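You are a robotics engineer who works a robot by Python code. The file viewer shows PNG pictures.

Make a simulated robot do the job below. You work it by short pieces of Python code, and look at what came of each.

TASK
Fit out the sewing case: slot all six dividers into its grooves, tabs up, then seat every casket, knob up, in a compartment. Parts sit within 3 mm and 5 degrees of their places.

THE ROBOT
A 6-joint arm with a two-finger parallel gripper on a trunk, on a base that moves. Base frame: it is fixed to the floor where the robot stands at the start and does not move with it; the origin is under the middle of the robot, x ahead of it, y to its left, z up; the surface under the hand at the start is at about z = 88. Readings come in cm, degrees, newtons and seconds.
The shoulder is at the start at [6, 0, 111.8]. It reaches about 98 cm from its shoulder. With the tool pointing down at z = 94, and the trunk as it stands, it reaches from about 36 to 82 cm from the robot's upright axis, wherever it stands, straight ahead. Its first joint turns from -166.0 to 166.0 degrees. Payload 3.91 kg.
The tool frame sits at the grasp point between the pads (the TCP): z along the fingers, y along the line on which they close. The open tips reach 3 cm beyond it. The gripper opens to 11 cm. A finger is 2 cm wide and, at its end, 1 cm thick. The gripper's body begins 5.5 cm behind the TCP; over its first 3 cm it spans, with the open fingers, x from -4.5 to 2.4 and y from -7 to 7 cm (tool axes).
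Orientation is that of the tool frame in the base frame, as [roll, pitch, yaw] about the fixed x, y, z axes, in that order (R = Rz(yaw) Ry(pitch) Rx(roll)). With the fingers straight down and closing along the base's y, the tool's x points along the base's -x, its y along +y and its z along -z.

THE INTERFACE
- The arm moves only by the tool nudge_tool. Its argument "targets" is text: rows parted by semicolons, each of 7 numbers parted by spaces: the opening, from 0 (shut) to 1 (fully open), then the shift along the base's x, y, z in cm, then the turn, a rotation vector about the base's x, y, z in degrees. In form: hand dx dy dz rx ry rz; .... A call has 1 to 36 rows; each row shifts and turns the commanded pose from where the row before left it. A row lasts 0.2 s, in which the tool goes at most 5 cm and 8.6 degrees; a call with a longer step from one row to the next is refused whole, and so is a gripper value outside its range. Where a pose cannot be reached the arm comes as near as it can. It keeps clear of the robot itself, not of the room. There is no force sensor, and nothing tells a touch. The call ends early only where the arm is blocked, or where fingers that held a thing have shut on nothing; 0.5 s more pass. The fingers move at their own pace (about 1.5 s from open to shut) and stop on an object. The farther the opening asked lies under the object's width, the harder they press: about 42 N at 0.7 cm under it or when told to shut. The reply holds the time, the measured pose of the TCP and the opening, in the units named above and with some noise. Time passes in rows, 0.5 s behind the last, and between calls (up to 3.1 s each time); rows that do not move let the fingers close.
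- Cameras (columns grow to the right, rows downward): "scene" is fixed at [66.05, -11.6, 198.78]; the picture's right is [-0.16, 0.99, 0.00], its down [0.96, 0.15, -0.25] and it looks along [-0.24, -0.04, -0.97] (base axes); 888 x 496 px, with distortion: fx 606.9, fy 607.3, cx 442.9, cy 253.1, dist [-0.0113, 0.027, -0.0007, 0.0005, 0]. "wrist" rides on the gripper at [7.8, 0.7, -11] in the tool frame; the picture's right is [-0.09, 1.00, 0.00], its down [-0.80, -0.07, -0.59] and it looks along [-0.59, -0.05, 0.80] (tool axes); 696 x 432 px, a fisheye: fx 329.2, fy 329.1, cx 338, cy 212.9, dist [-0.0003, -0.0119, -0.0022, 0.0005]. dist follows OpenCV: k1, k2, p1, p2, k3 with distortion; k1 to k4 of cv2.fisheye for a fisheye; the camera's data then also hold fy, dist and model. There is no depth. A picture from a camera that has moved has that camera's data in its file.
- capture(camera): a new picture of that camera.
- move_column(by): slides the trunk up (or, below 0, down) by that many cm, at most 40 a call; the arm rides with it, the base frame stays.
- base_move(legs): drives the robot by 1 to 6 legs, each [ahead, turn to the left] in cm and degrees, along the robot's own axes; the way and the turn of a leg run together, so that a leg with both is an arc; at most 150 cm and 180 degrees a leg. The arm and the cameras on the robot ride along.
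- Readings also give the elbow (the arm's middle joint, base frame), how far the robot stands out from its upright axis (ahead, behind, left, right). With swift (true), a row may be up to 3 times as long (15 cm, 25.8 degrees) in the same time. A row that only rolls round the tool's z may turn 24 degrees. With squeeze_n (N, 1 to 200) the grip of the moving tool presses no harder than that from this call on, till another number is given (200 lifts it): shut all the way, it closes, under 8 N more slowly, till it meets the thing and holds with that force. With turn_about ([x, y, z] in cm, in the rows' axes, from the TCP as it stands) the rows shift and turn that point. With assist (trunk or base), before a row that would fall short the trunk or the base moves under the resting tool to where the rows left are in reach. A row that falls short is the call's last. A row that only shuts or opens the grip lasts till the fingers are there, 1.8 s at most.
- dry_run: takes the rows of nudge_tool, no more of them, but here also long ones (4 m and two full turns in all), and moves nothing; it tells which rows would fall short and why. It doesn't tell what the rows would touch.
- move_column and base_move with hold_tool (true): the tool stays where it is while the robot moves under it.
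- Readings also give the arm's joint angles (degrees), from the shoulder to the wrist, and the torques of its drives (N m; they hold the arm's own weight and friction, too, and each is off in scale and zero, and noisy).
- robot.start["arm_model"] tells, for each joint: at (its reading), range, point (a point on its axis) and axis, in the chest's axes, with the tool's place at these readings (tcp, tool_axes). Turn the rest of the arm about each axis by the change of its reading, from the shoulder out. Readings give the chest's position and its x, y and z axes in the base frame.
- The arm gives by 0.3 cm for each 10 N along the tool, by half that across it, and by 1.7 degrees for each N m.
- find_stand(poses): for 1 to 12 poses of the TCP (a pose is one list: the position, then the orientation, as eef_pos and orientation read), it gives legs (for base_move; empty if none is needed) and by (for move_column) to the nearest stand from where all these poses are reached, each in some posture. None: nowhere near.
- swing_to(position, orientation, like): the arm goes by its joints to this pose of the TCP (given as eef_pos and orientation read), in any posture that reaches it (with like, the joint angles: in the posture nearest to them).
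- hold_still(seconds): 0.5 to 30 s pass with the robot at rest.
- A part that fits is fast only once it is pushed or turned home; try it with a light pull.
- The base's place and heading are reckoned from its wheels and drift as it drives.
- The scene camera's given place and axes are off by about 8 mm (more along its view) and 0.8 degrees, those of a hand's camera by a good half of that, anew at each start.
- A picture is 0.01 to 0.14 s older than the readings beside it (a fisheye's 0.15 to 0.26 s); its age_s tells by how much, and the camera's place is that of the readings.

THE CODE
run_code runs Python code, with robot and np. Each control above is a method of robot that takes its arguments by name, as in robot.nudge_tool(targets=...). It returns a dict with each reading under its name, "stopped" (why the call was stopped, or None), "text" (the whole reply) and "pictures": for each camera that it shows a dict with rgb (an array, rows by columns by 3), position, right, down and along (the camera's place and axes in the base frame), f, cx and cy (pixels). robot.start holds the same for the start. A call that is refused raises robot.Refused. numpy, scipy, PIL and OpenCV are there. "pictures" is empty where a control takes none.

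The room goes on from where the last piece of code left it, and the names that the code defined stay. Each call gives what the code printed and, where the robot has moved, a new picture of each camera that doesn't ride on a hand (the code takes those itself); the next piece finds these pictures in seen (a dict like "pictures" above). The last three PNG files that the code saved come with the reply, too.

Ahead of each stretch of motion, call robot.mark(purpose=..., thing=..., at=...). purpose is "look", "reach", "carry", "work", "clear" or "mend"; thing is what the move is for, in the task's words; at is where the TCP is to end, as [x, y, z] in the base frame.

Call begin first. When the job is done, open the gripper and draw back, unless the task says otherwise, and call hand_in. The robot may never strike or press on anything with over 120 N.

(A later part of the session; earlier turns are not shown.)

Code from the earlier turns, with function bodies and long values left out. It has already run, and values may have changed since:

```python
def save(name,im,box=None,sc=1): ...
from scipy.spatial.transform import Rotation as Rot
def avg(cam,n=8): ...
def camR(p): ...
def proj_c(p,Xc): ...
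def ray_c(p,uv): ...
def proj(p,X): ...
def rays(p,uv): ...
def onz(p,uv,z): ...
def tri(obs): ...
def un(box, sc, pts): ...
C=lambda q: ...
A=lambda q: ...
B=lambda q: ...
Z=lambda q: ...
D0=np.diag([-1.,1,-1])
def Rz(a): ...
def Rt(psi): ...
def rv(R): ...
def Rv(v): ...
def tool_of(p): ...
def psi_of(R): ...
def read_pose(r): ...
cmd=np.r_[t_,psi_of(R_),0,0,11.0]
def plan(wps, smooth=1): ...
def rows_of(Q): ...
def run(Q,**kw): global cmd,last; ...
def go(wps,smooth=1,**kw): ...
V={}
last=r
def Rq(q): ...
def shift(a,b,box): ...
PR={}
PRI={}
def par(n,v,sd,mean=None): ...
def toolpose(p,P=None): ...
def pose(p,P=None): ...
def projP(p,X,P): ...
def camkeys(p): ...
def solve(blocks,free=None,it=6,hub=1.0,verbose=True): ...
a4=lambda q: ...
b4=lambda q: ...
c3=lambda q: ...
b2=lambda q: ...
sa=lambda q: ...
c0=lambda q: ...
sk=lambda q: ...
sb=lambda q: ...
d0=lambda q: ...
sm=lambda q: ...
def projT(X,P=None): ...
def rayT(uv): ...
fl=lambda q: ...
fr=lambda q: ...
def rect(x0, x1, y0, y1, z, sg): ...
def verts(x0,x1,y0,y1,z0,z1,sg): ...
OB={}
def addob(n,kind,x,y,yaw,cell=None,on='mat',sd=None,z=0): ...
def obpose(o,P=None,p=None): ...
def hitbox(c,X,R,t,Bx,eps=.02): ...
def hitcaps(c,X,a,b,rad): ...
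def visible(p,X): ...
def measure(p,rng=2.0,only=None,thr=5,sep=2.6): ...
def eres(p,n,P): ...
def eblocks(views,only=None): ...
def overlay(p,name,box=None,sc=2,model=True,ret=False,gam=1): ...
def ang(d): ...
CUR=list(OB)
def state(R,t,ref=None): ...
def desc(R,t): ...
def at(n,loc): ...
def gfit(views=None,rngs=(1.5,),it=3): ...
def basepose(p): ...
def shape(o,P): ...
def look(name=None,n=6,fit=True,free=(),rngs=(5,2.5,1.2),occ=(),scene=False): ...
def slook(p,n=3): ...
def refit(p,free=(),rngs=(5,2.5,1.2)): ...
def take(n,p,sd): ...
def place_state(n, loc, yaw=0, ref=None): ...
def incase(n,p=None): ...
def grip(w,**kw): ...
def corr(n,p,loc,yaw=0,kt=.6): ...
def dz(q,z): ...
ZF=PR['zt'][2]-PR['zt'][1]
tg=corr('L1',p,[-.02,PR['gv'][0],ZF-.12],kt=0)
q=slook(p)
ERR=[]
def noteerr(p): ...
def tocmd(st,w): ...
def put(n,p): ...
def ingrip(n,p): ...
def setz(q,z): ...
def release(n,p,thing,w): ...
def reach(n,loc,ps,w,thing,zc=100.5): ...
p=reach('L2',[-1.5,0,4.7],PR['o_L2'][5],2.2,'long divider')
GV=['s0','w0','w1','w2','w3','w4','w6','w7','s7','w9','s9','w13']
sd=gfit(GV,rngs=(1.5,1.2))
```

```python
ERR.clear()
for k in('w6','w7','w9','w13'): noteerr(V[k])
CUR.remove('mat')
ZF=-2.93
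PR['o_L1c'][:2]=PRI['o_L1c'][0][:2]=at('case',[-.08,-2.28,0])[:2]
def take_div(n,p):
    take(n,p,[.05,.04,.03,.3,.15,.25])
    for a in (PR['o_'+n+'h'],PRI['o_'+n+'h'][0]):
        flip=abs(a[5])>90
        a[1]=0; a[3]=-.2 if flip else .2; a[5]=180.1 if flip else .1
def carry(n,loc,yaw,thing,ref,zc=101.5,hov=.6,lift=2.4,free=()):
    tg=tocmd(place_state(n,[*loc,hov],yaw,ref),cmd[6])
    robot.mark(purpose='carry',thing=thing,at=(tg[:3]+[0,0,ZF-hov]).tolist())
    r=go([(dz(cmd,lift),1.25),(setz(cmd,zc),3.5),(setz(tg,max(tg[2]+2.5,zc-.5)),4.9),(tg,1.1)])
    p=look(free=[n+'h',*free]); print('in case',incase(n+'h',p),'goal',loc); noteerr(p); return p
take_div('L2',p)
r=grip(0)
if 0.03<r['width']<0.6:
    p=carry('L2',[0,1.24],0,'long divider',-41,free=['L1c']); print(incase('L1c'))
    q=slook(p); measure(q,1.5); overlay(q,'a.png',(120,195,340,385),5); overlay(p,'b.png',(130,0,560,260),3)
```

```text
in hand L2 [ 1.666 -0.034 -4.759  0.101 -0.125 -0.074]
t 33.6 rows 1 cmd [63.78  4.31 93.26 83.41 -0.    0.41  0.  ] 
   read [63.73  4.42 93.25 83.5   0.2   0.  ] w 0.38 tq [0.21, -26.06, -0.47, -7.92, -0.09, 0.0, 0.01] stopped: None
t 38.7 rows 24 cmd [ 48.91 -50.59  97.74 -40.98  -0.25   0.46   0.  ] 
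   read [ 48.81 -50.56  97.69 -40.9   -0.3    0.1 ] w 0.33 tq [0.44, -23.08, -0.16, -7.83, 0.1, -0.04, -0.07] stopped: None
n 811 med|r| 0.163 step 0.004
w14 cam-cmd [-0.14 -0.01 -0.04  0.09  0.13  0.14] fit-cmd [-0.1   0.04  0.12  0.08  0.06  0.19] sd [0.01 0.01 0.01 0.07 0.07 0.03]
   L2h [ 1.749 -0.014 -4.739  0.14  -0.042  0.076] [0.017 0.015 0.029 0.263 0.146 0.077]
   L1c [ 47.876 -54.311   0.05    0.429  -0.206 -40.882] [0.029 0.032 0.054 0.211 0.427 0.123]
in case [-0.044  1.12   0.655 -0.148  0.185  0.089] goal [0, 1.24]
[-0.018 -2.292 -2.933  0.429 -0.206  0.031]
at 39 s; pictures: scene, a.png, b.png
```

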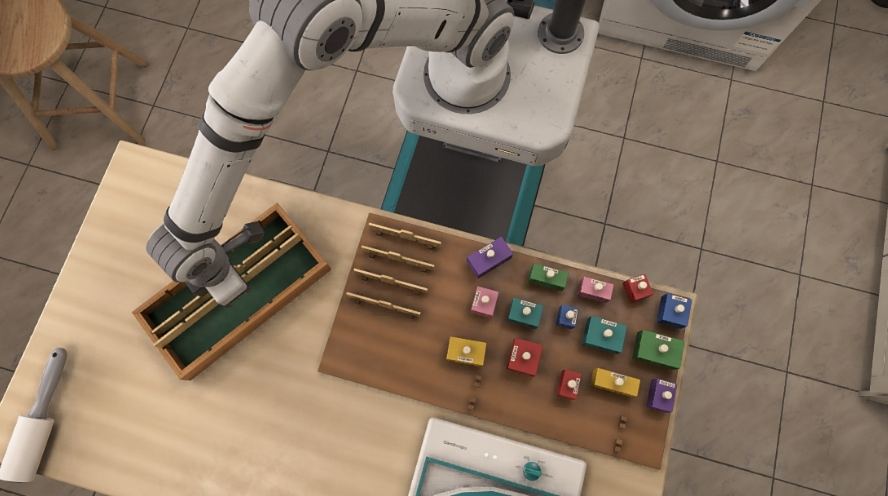

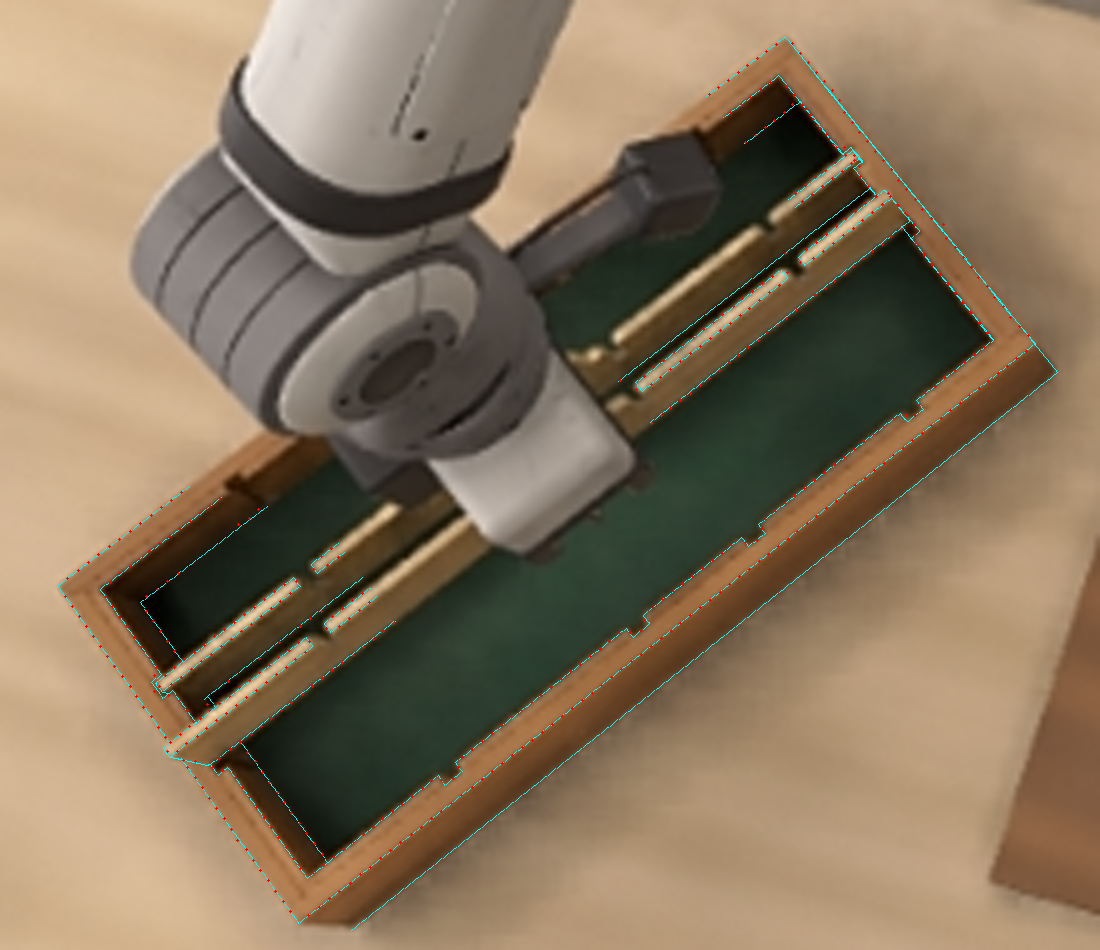

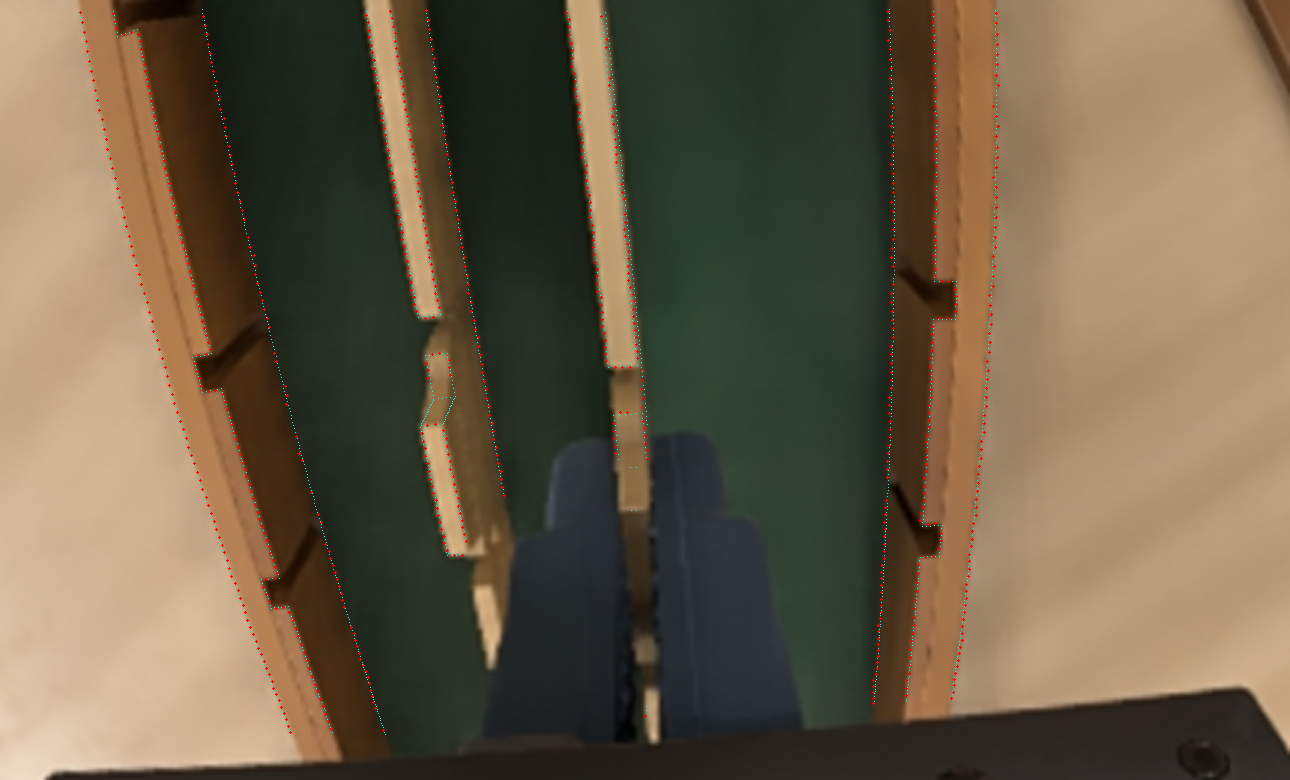

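```python
def insert(n,p,loc,yaw=0,d1=-.6,kt=.5,rim=0.):
    e0=incase(n+'h',p); h0=PR['o_'+n+'h'].copy(); tq0=last['joint torques'][1]
    tg=corr(n,p,[*loc,d1],yaw,kt)
    r=go([(dz(tg,min(e0[2]-.1,rim+.35)-d1),.2),(tg,.45)])
    p=look(free=[n+'h']); e=incase(n+'h',p); print('mouth',e)
    if r['stopped'] or abs(e[2]-d1)>.17 or np.abs(e[3:5]).max()>1.5 or np.abs(PR['o_'+n+'h']-h0)[:3].max()>.15:
        print('NOT ENTERED'); return p,False
    tg=corr(n,p,[*((np.array(loc)+e[:2])/2),ZF-.07],(yaw+(e[5]-yaw+90)%180-90+yaw)/2,0)
    r=go([(tg,.8)])
    p=look(free=[n+'h']); e=incase(n+'h',p); print('home',e)
    return p,(abs(e[2]-ZF)<.13 and not r['stopped'])
p,ok=insert('L2',p,[0,1.24]); print(ok)
q=slook(p); measure(q,1.5); overlay(q,'a.png',(120,195,340,385),5); overlay(p,'b.png',(130,0,560,260),3)
```

```text
t 40.5 rows 7 cmd [ 49.01 -50.53  96.48 -41.07  -0.17   0.37   0.  ] 
   read [ 48.84 -50.53  96.5  -40.9   -0.3    0.1 ] w 0.33 tq [-0.23, -22.32, -0.04, -7.49, -0.03, -0.08, -0.03] stopped: None
n 761 med|r| 0.199 step 0.0021
w16 cam-cmd [-0.18  0.13  0.06  0.22 -0.02  0.22] fit-cmd [-0.04  0.01 -0.01  0.2   0.01  0.2 ] sd [0.01 0.01 0.01 0.05 0.05 0.02]
   L2h [ 1.744 -0.017 -4.745  0.185 -0.058  0.041] [0.018 0.015 0.029 0.258 0.146 0.079]
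mouth [ 0.061  1.253 -0.733 -0.079  0.091  0.08 ]
t 41.7 rows 5 cmd [ 48.99 -50.51  94.21 -41.11  -0.17   0.37   0.  ] 
   read [ 48.99 -50.43  94.15 -40.9   -0.3    0.  ] w 0.33 tq [0.11, -22.2, -0.38, -7.87, 0.03, 0.16, -0.11] stopped: None
n 795 med|r| 0.181 step 0.0035
w17 cam-cmd [-0.15  0.01  0.08  0.16  0.   -0.03] fit-cmd [ 0.02 -0.    0.24  0.21 -0.02  0.05] sd [0.   0.   0.   0.04 0.04 0.02]
   L2h [ 1.742 -0.018 -4.745  0.106 -0.055  0.015] [0.017 0.015 0.029 0.259 0.146 0.077]
home [ 0.09   1.275 -2.748 -0.19  -0.056  0.03 ]
False
at 42 s; pictures: scene, a.png, b.png
```

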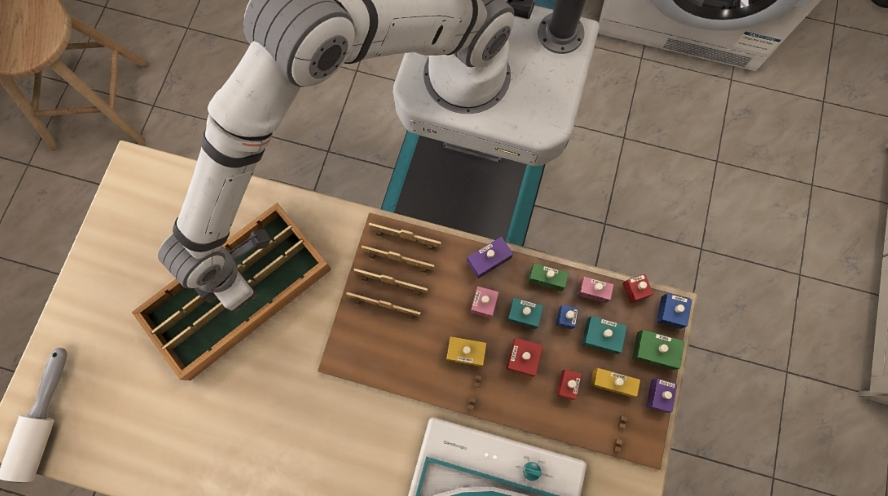

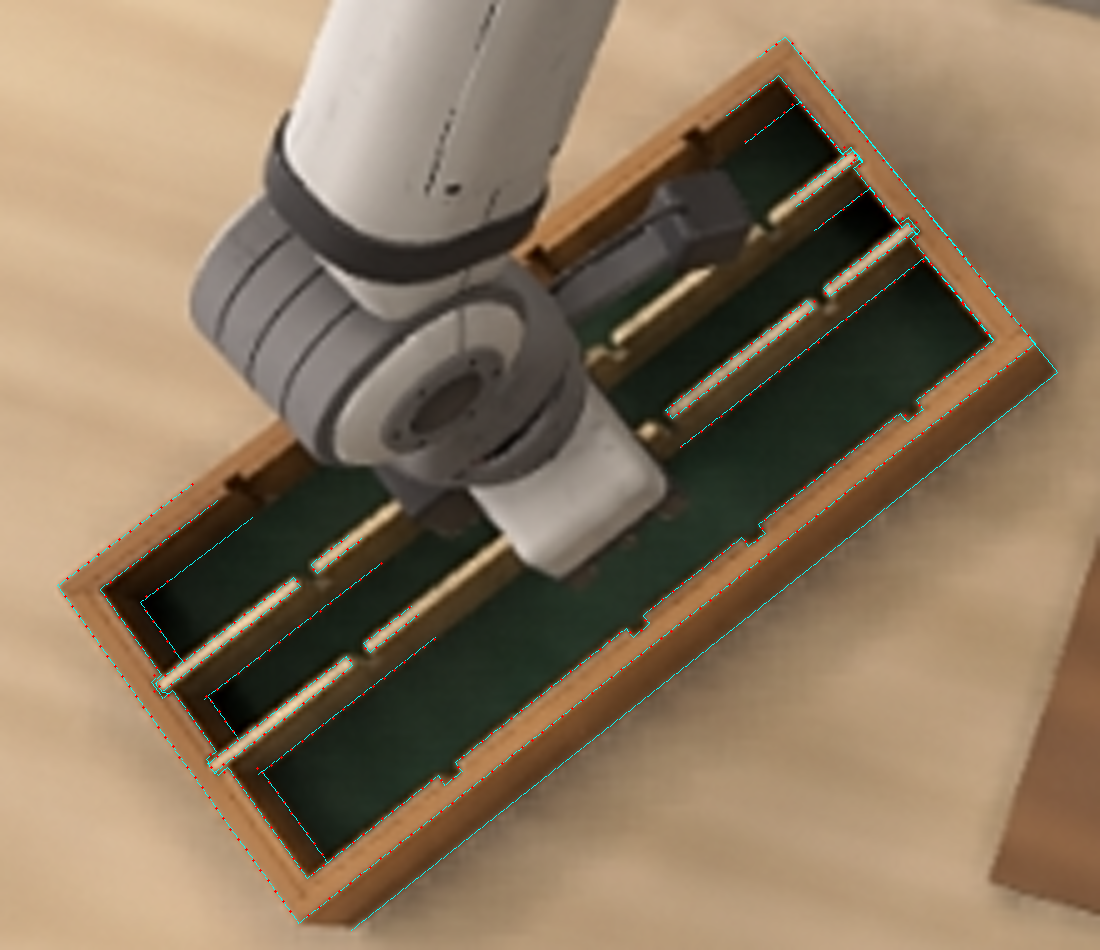

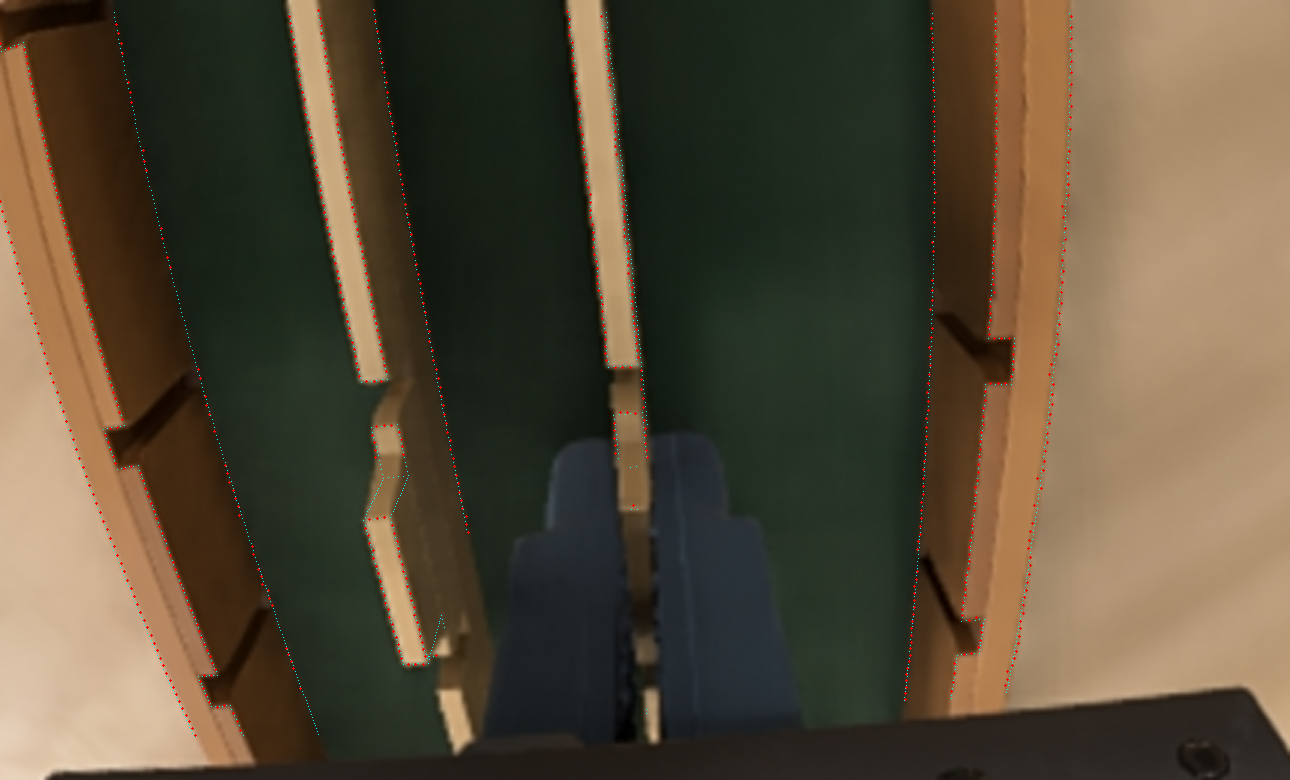

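```python
vs=['w14','s14','w16','w17','s17']
sd=solve(eblocks(vs),free=['v_w14','v_w16','v_w17','o_L1c','o_L2h'],it=5)
print(incase('L1c'),sd['o_L1c'],PR['o_L2h'])
for v in('w14','w16','w17'):
    print(v,incase('L2h',V[v]),state(*toolpose(V[v]))-V[v]['cmd'][:6],V[v]['read']['chest position'],V[v]['read']['joint angles'])
for v in('w14','w16','w17'):
    solve(eblocks([v],only=['case']),free=['v_'+v],it=5); print(v,incase('L2h',V[v]),state(*toolpose(V[v]))-V[v]['cmd'][:6])
p2=look(free=['L2h']); print(incase('L2h',p2),shift(p,p2,(420,20,520,220)))
```

```text
n 2765 med|r| 0.175 step 0.0015
[-0.025 -2.288 -2.933  0.486 -0.116  0.006] [0.014 0.014 0.022 0.119 0.184 0.066] [ 1.745 -0.007 -4.747  0.324 -0.011  0.039]
w14 [-0.049  1.127  0.648  0.037  0.214  0.054] [-0.1    0.038  0.117  0.083 -0.042 -0.235] [-3.45, -16.1, 111.75] [28.6, 38.3, 0.0, 94.9, -0.3, 46.9, 5.1]
w16 [ 0.062  1.262 -0.734  0.06   0.136  0.077] [-0.038  0.005 -0.009  0.195 -0.092 -0.221] [-3.46, -16.09, 111.75] [28.4, 39.5, 0.0, 95.0, -0.3, 45.6, 5.2]
w17 [ 0.093  1.286 -2.751  0.026 -0.009  0.048] [ 0.021 -0.003  0.238  0.206 -0.126 -0.366] [-3.47, -16.08, 111.75] [28.3, 41.6, 0.0, 95.3, -0.3, 43.1, 5.4]
n 520 med|r| 0.145 step 0.0009
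w14 [-0.049  1.127  0.648  0.032  0.21   0.054] [-0.1    0.038  0.117  0.083 -0.047 -0.239]
n 457 med|r| 0.199 step 0.0013
w16 [ 0.062  1.263 -0.735  0.04   0.133  0.067] [-0.036  0.007 -0.009  0.185 -0.112 -0.224]
n 468 med|r| 0.182 step 0.0005
w17 [ 0.092  1.286 -2.75   0.046 -0.008  0.055] [ 0.019 -0.004  0.239  0.213 -0.106 -0.365]
n 792 med|r| 0.18 step 0.003
w19 cam-cmd [-0.15  0.01  0.08  0.16  0.   -0.03] fit-cmd [ 0.02 -0.    0.24  0.21 -0.02  0.06] sd [0.   0.   0.   0.04 0.04 0.02]
   L2h [ 1.744 -0.018 -4.741  0.104 -0.043  0.015] [0.017 0.015 0.029 0.259 0.146 0.078]
[ 0.092  1.275 -2.745 -0.186 -0.039  0.03 ] (array([ 0.003, -0.004], dtype=float32), 0.9999637248438106)
at 42 s; pictures: none, as the robot has not moved
```

```python
tg=corr('L2',p,[0.02,1.26,ZF-.17],0,0)
r=go([(tg,.2)],smooth=0)
p=look(free=['L2h']); print(incase('L2h',p))
for n in('D1','D2','D3','D4'): print(n,PR['o_'+n])
```

```text
t 42.3 rows 2 cmd [ 48.92 -50.47  93.85 -41.14  -0.17   0.37   0.  ] 
   read [ 48.99 -50.43  94.14 -40.9   -0.2   -0.1 ] w 0.33 tq [-0.07, -17.55, -0.44, -4.17, -0.03, 0.34, 0.0] stopped: None
n 785 med|r| 0.195 step 0.003
w20 cam-cmd [-0.09 -0.02  0.42  0.17  0.02 -0.14] fit-cmd [ 0.08 -0.04  0.37  0.2  -0.02 -0.02] sd [0.   0.   0.   0.04 0.04 0.02]
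   L2h [ 1.744 -0.018 -4.741  0.103 -0.041  0.021] [0.017 0.015 0.029 0.26  0.146 0.078]
[ 0.095  1.273 -2.969 -0.19  -0.109 -0.008]
D1 [ 34.29  -23.765   0.      0.144   0.    -96.585]
D2 [ 38.76  -24.27    0.     -0.051   0.     83.45 ]
D3 [ 43.236 -24.809   0.     -0.293   0.     83.443]
D4 [ 47.71  -25.305   0.      0.191   0.    -96.565]
at 42 s; pictures: scene
```

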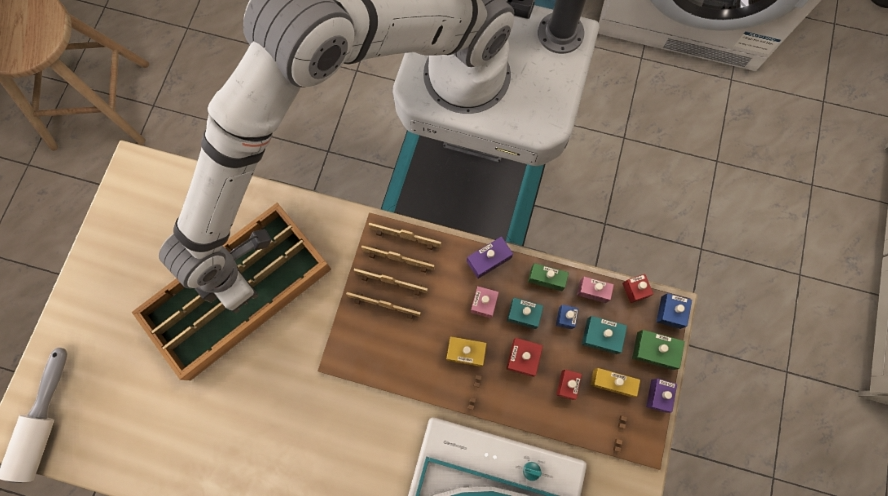

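```python
ZF=-2.95
release('L2',p,'long divider',1.8)
p=reach('D4',[-.5,0,5.4],PR['o_D4'][5],2.2,'short divider')
overlay(p,'a.png',(130,0,560,260),3)
```

```text
t 43.2 rows 1 cmd [ 48.92 -50.47  93.85 -41.14  -0.17   0.37   1.8 ] 
   read [ 48.79 -50.33  93.75 -40.9   -0.2   -0.1 ] w 1.81 tq [0.39, -23.28, -0.32, -7.1, -0.06, -0.07, 0.06] stopped: None
t 46.9 rows 16 cmd [ 47.79 -24.82  93.88 -96.57  -0.02   0.31   2.2 ] 
   read [ 47.74 -24.98  93.88 -96.7    0.4   -0.2 ] w 2.13 tq [-0.01, -19.57, -0.11, -5.83, -0.03, -0.01, -0.02] stopped: None
n 694 med|r| 0.193 step 0.002
w21 cam-cmd [-0.04 -0.04  0.1  -0.15  0.42 -0.03] fit-cmd [ 0.12 -0.07 -0.03 -0.06  0.26  0.16] sd [0.   0.01 0.01 0.06 0.04 0.03]
in grip [ 0.448 -0.164 -5.287  0.056 -0.051  0.06 ]
at 47 s; pictures: scene, a.png
```

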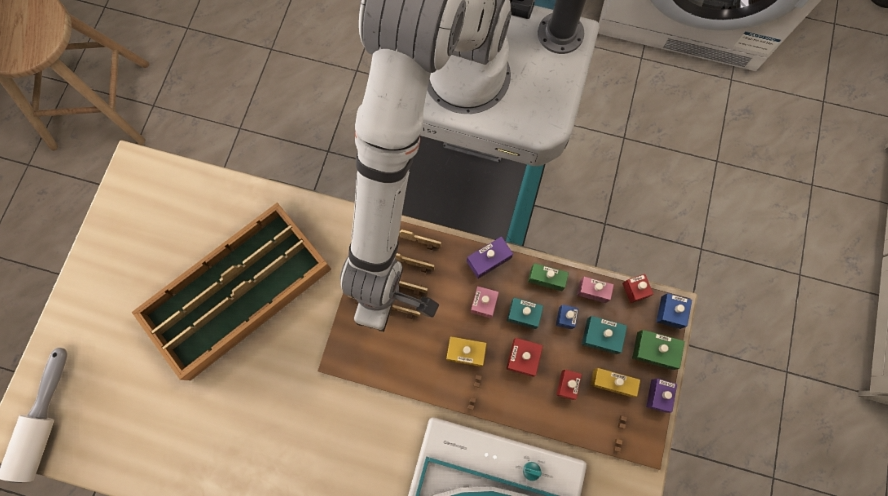

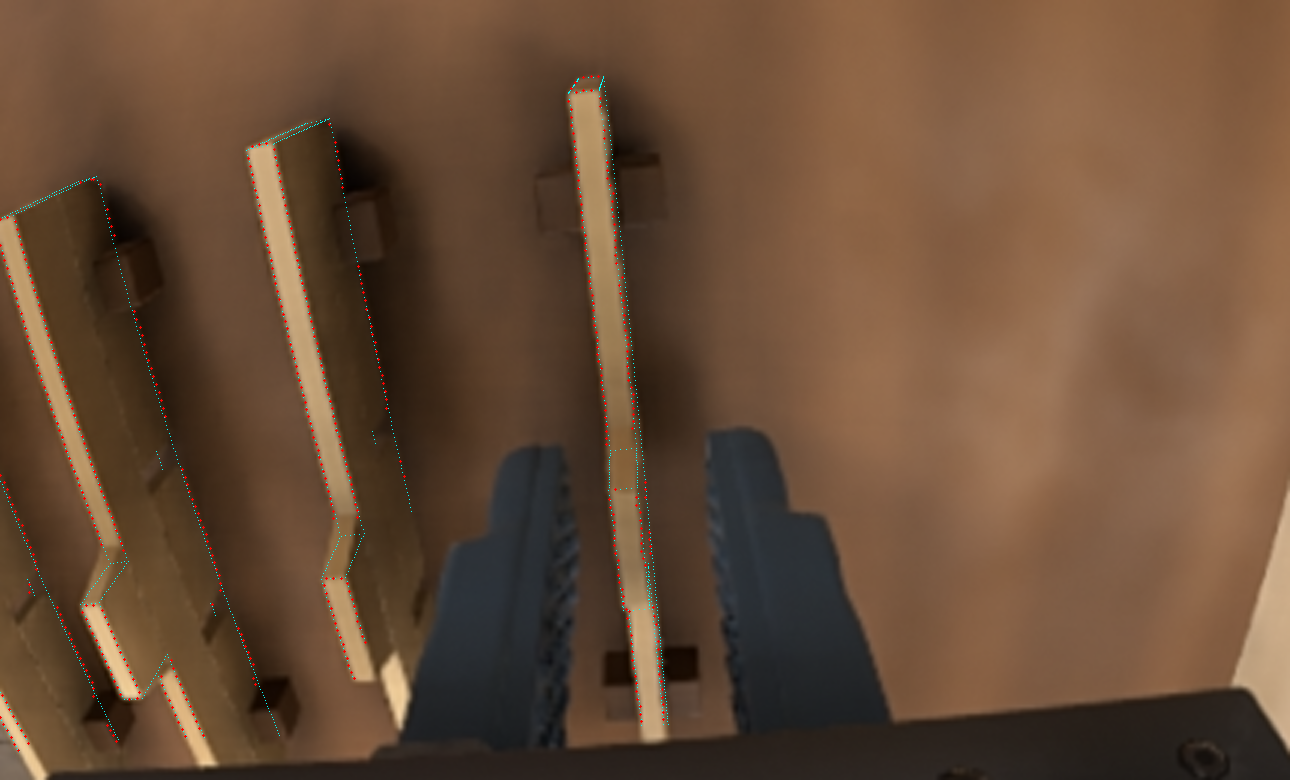

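```python
def close_div(n,p):
    e=ingrip(n,p); take_div(n,p)
    if abs(e[1])>.07:
        q=cmd.copy(); q[:3]+=Rz(cmd[3])@[0,e[1],0]; q[6]=1.4; q2=q.copy(); q2[6]=0
        r=run(np.array([cmd,q,q2]))
    else: r=grip(0)
    return 0.03<r['width']<0.6 and not r['stopped']
def show(p):
    q=slook(p,2); measure(q,1.5); overlay(q,'a.png',(120,195,340,385),5); overlay(p,'b.png',(130,0,560,260),3); return q
if close_div('D4',p):
    p=carry('D4',[9.0,0],90,'short divider',49,free=['L2c']); print(incase('L2c'),last['joint angles']); q=show(p)
```

```text
in hand D4 [ 0.448 -0.164 -5.287  0.056 -0.051  0.06 ]
t 47.7 rows 2 cmd [ 47.62 -24.8   93.88 -96.57  -0.02   0.31   0.  ] 
   read [ 47.48 -24.75  93.84 -96.7    0.4   -0.2 ] w 0.33 tq [0.18, -18.87, -0.35, -5.43, 0.0, 0.03, -0.04] stopped: None
t 53.5 rows 27 cmd [ 55.86 -58.84  98.25  49.01  -0.24   0.37   0.  ] 
   read [ 55.96 -58.61  98.02  48.9   -0.     0.2 ] w 0.33 tq [0.12, -27.47, -0.51, -8.89, 0.02, -0.1, 0.0] stopped: None
n 2087 med|r| 0.312 step 0.0032
w22 cam-cmd [ 0.13  0.26 -0.13 -0.13  0.32  0.18] fit-cmd [ 0.1  -0.08 -0.1  -0.17  0.25  0.3 ] sd [0.01 0.   0.01 0.01 0.03 0.01]
   D4h [ 0.495  0.001 -5.279  0.247 -0.032  0.03 ] [0.018 0.016 0.03  0.25  0.147 0.114]
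   L2c [ 50.245 -51.677   0.073  -0.485  -0.26  -41.066] [0.009 0.02  0.024 0.175 0.091 0.048]
in case [ 9.119 -0.013  0.417  0.16   0.211 89.783] goal [9.0, 0]
[ 0.047  1.251 -2.91  -0.485 -0.26  -0.152] [30.6, 51.9, 0.0, 67.6, -0.2, 60.5, -86.8]
at 54 s; pictures: scene, a.png, b.png
```

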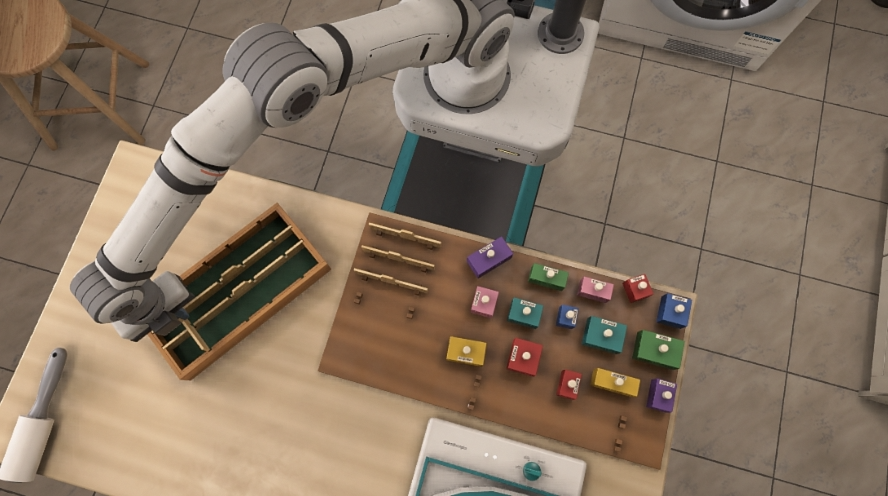

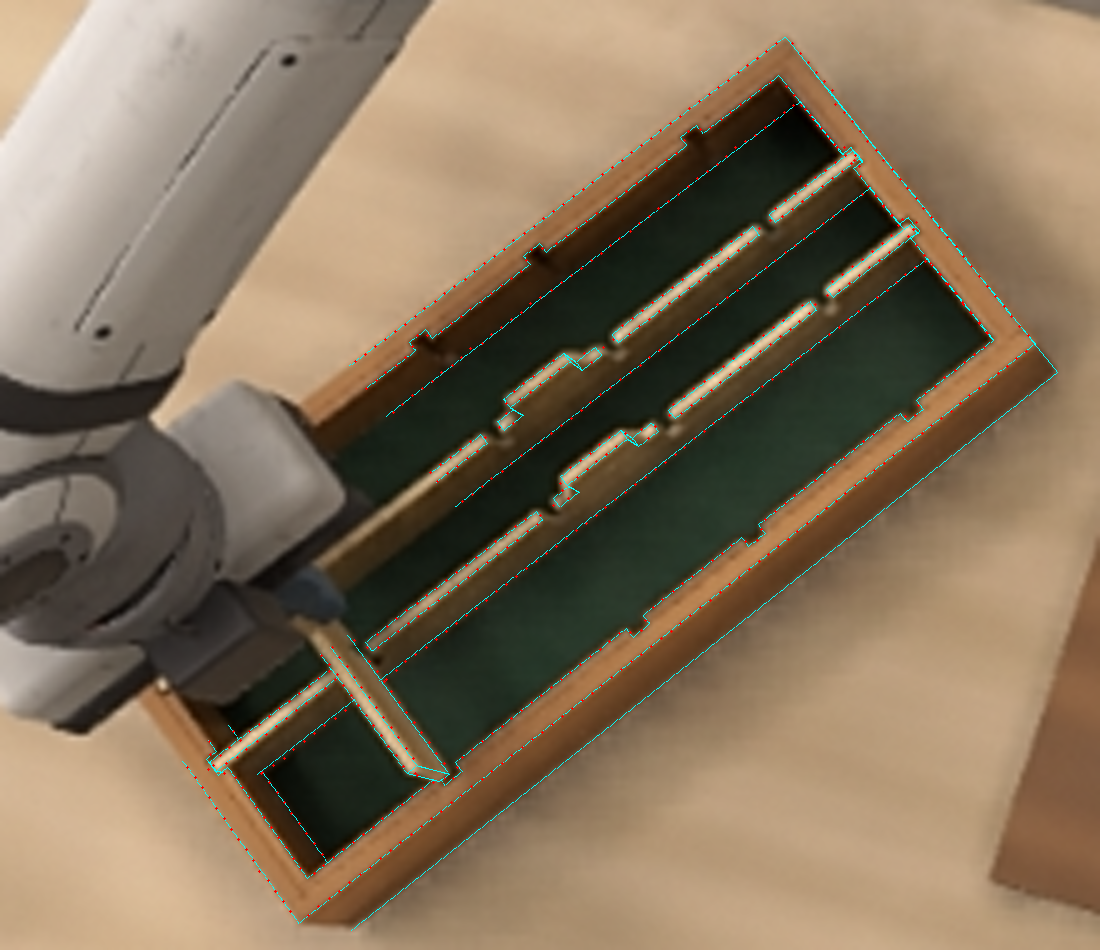

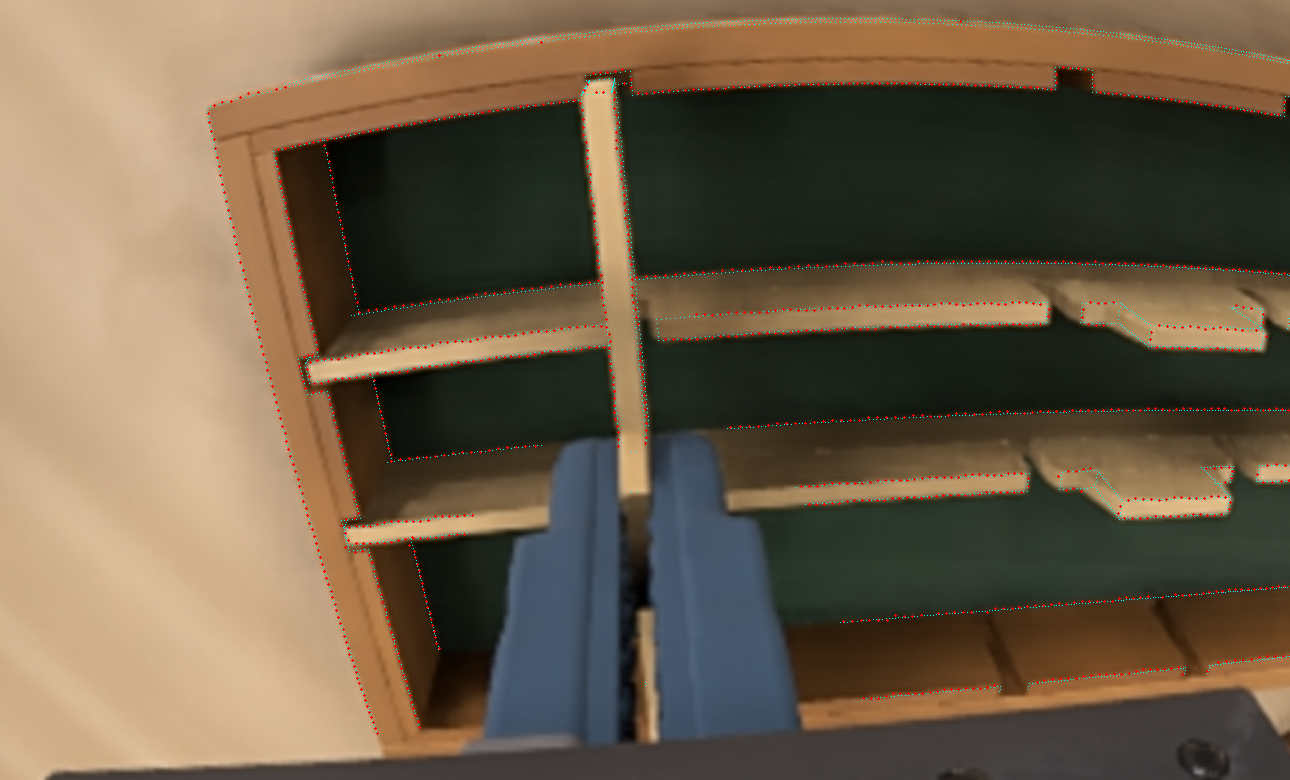

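```python
GV+=['w14','w16','w21','w22','s22']
sd=gfit(GV)
for k in ['he','zt','cdim','gu','gv','dv','tab','o_case','o_D4h','bias']: print(k,PR[k])
print(incase('L1c'),incase('L2c'),incase('D4h',p))
def insert(n,p,loc,yaw=0,d1=-.7,kt=.5,rim=0.,over=.2):
    e0=incase(n+'h',p); h0=PR['o_'+n+'h'].copy(); tq0=last['joint torques'][1]
    tg=corr(n,p,[*loc,d1],yaw,kt)
    r=go([(dz(tg,min(e0[2]-.05,rim+.35)-d1),.2),(tg,.45)])
    p=look(free=[n+'h']); e=incase(n+'h',p); print('mouth',e,'dtq',round(r['joint torques'][1]-tq0,1))
    if r['stopped'] or abs(e[2]-d1)>.3 or np.abs(e[3:5]).max()>1.5 or np.abs(PR['o_'+n+'h']-h0)[:3].max()>.15 or r['joint torques'][1]-tq0>5:
        print('NOT ENTERED'); return p,False
    tg=corr(n,p,[*((np.array(loc)+e[:2])/2),ZF-over+(e[2]-d1)/2],(yaw+(e[5]-yaw+90)%180-90+yaw)/2,0)
    r=go([(tg,.7)])
    p=look(free=[n+'h']); e=incase(n+'h',p); print('home',e,'dtq',round(r['joint torques'][1]-tq0,1))
    return p,(abs(e[2]-ZF)<.13 and not r['stopped'])
p,ok=insert('D4',p,[9.0,0],90); print(ok); q=show(p)
```

```text
n 21057 med|r| 0.218 step 0.0165
he [-0.306 -0.262 -0.082  0.025 -0.142  0.377]
zt [88.564 92.456 89.478]
cdim [14.799  6.545  1.075  0.41   0.73 ]
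gu [-10.992  -4.015   0.984   8.989]
gv [-2.258  1.242]
dv [15.123  6.889  0.404  2.892  1.284  0.727]
tab [-1.502  1.298 -0.498  1.018]
o_case [ 49.363 -52.554   0.      0.      0.    -40.93 ]
o_D4h [ 0.475  0.023 -5.294  0.386 -0.014  0.17 ]
bias [-0.008  0.065]
[-0.043 -2.296 -2.878  0.008 -0.169 -0.043] [ 0.053  1.269 -2.898 -0.234 -0.098 -0.037] [ 9.082  0.012  0.414  0.295  0.217 89.949]
t 55.0 rows 6 cmd [ 55.77 -58.8   97.14  49.06  -0.38   0.26   0.  ] 
   read [ 55.71 -58.67  97.07  49.3   -0.2   -0.1 ] w 0.33 tq [0.04, -26.72, -0.74, -8.7, -0.11, -0.26, -0.1] stopped: None
n 2054 med|r| 0.211 step 0.001
w24 cam-cmd [ 0.16  0.35  0.04  0.28  0.24 -0.04] fit-cmd [ 0.02 -0.01  0.06  0.21  0.1   0.  ] sd [0.   0.   0.   0.01 0.02 0.01]
   D4h [ 0.465 -0.002 -5.281  0.225 -0.049 -0.05 ] [0.012 0.016 0.03  0.24  0.145 0.113]
mouth [ 8.99  -0.036 -0.536 -0.155 -0.207 90.148] dtq 0.8
t 56.4 rows 6 cmd [ 55.78 -58.79  94.61  48.99  -0.38   0.26   0.  ] 
   read [ 55.85 -58.67  94.71  49.2   -0.2   -0.1 ] w 0.33 tq [1.74, -24.05, 0.07, -7.57, -0.46, -0.76, -0.22] stopped: None
n 1948 med|r| 0.245 step 0.0015
w25 cam-cmd [0.03 0.   0.41 0.21 0.35 0.01] fit-cmd [ 0.   -0.07  0.31  0.15  0.13 -0.05] sd [0.   0.   0.   0.01 0.02 0.01]
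   D4h [ 0.477  0.001 -5.281  0.192 -0.028 -0.057] [0.012 0.016 0.03  0.282 0.147 0.116]
home [ 9.011 -0.056 -2.815 -0.164 -0.234 90.004] dtq 3.4
False
at 56 s; pictures: scene, a.png, b.png
```

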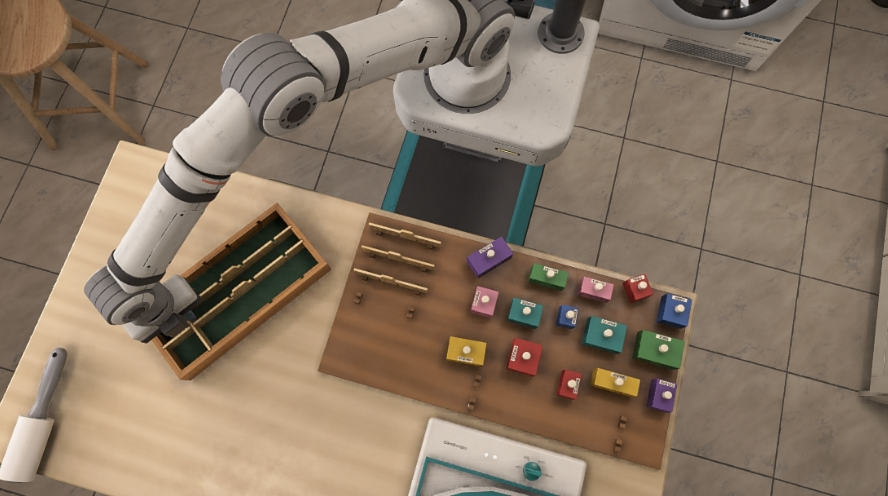

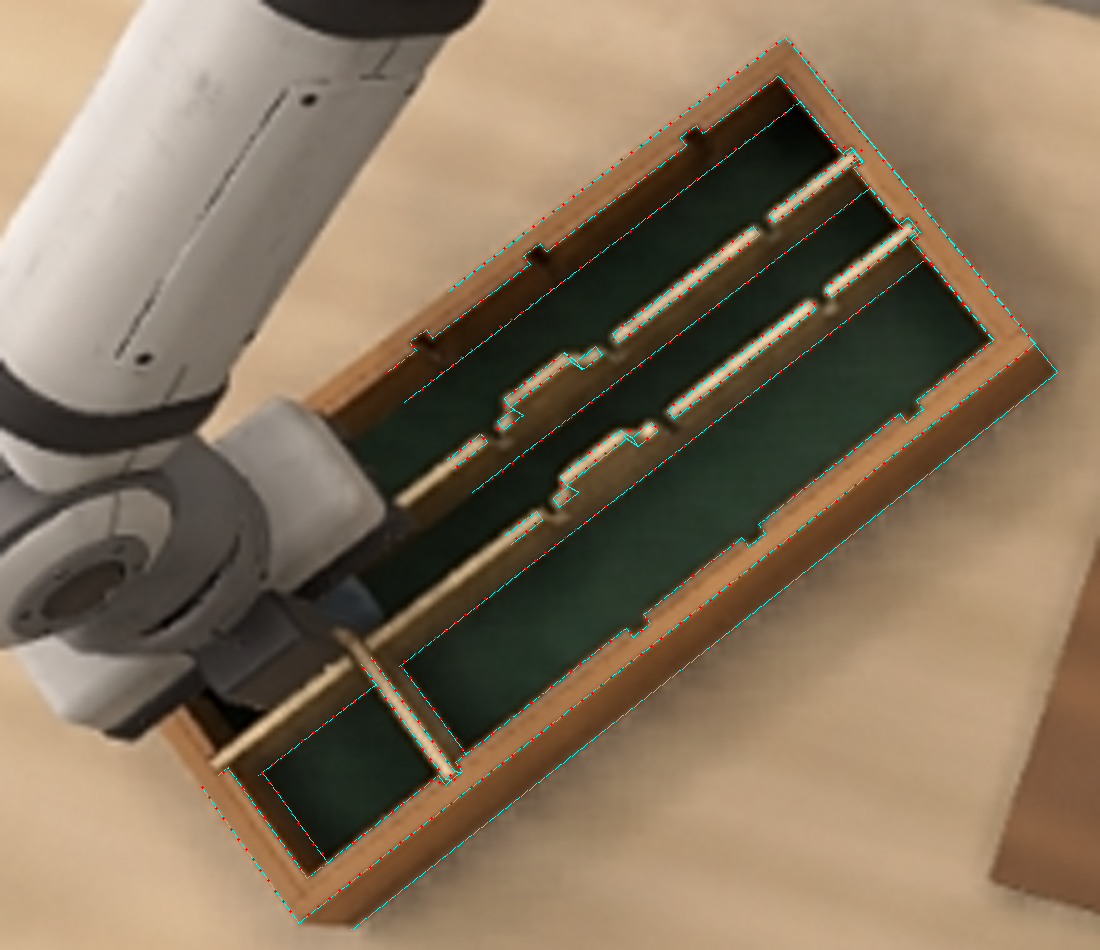

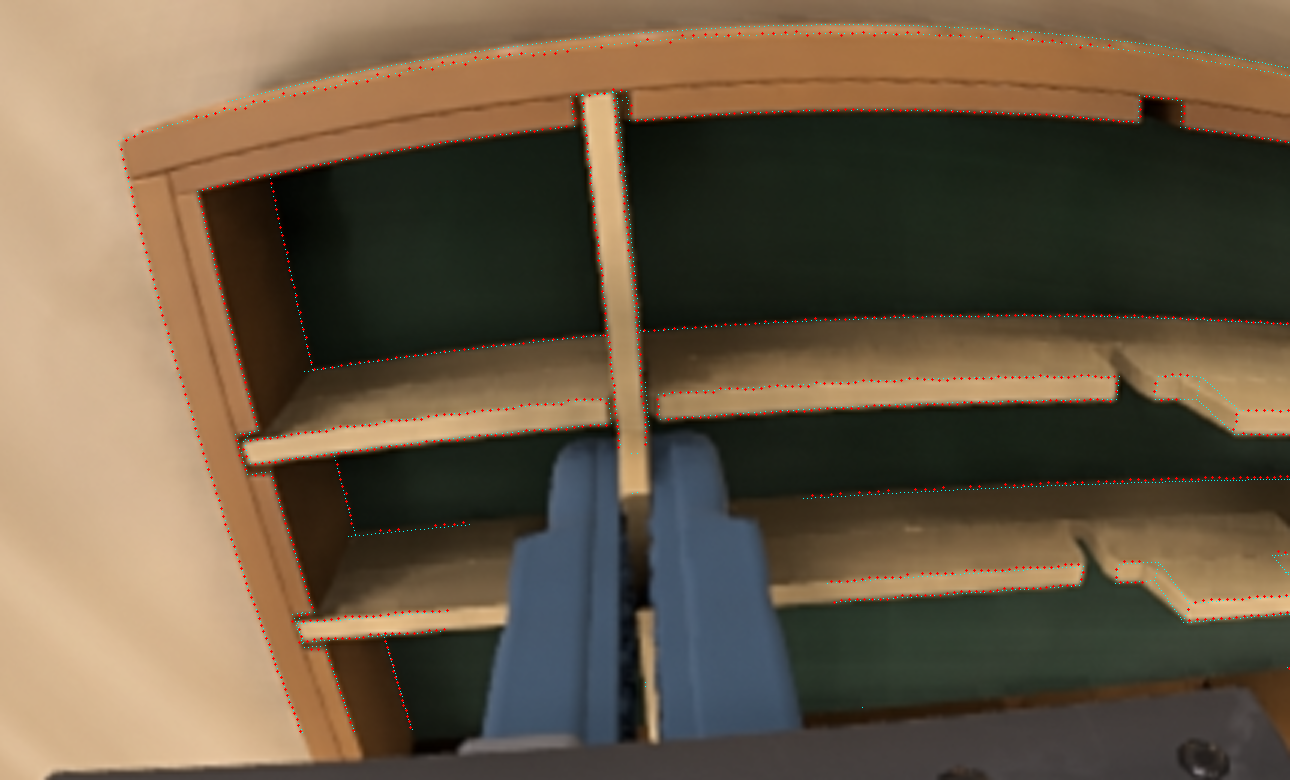

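```python
ZF=-2.89
def carry(n,loc,yaw,thing,ref,zc=102,hov=.7,lift=2.4,free=()):
    tg=tocmd(place_state(n,[*loc,hov],yaw,ref),cmd[6])
    robot.mark(purpose='carry',thing=thing,at=(tg[:3]+[0,0,ZF-hov]).tolist())
    r=go([(dz(cmd,lift),1.25),(setz(cmd,zc),3.5),(setz(tg,max(tg[2]+4,zc)),4.9),(tg,1.2)])
    p=look(free=[n+'h',*free]); print('in case',incase(n+'h',p),'goal',loc); noteerr(p)
    for f in free: print('   ',f,incase(f))
    return p
release('D4',p,'short divider',2.2)
p=reach('D3',[-.5,0,5.4],PR['o_D3'][5],2.2,'short divider',zc=99.5)
overlay(p,'c.png',(130,0,560,260),3)
e=ingrip('D3',p)
if abs(e[0]-.5)<.3 and abs(e[1])<.4 and close_div('D3',p):
    p=carry('D3',[.99,0],90,'short divider',49,free=['D4c']); q=show(p)
```

```text
t 57.4 rows 1 cmd [ 55.78 -58.79  94.61  48.99  -0.38   0.26   2.2 ] 
   read [ 55.73 -58.92  94.56  49.2   -0.2   -0.1 ] w 2.19 tq [0.14, -26.78, -0.06, -8.87, -0.01, -0.11, 0.0] stopped: None
t 61.1 rows 16 cmd [ 43.02 -25.21  93.99  83.39  -0.08   0.26   2.2 ] 
   read [ 42.79 -25.17  93.85  83.3    0.     0.  ] w 2.19 tq [0.16, -17.38, -0.35, -5.58, -0.04, 0.05, -0.08] stopped: None
n 522 med|r| 0.247 step 0.0022
w27 cam-cmd [-0.1   0.07 -0.11 -0.17  0.11  0.1 ] fit-cmd [-0.17 -0.16 -0.2  -0.17  0.17  0.16] sd [0.   0.01 0.01 0.08 0.06 0.04]
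in grip [ 0.632 -0.278 -5.224 -0.135 -0.004  0.151]
in hand D3 [ 0.632 -0.278 -5.224 -0.135 -0.004  0.151]
t 61.9 rows 2 cmd [ 43.29 -25.24  93.99  83.39  -0.08   0.26   0.  ] 
   read [ 43.08 -25.18  93.78  83.4    0.1   -0.  ] w 0.3 tq [-0.03, -18.23, -0.32, -6.78, -0.04, -0.39, -0.05] stopped: None
t 65.5 rows 16 cmd [ 49.67 -53.69  98.31  48.99  -0.23   0.29   0.  ] 
   read [ 49.51 -53.44  98.32  49.1   -0.     0.1 ] w 0.32 tq [0.03, -24.29, -0.53, -8.19, -0.03, -0.03, 0.04] stopped: None
n 2220 med|r| 0.254 step 0.0141
w28 cam-cmd [-0.02  0.21 -0.05  0.06  0.28  0.12] fit-cmd [-0.05  0.01  0.13  0.14  0.1   0.14] sd [0.   0.   0.   0.01 0.02 0.01]
   D3h [ 0.556 -0.004 -5.219  0.104 -0.02   0.063] [0.009 0.016 0.03  0.27  0.149 0.118]
   D4c [ 56.15  -58.534  -0.008   0.656   0.327  48.794] [0.029 0.012 0.045 0.185 0.229 0.115]
in case [ 0.955 -0.128  0.762 -0.125 -0.012 90.116] goal [0.99, 0]
    D4c [ 9.046 -0.072 -2.986  0.656  0.327 89.724]
at 65 s; pictures: scene, c.png, a.png, b.png
```

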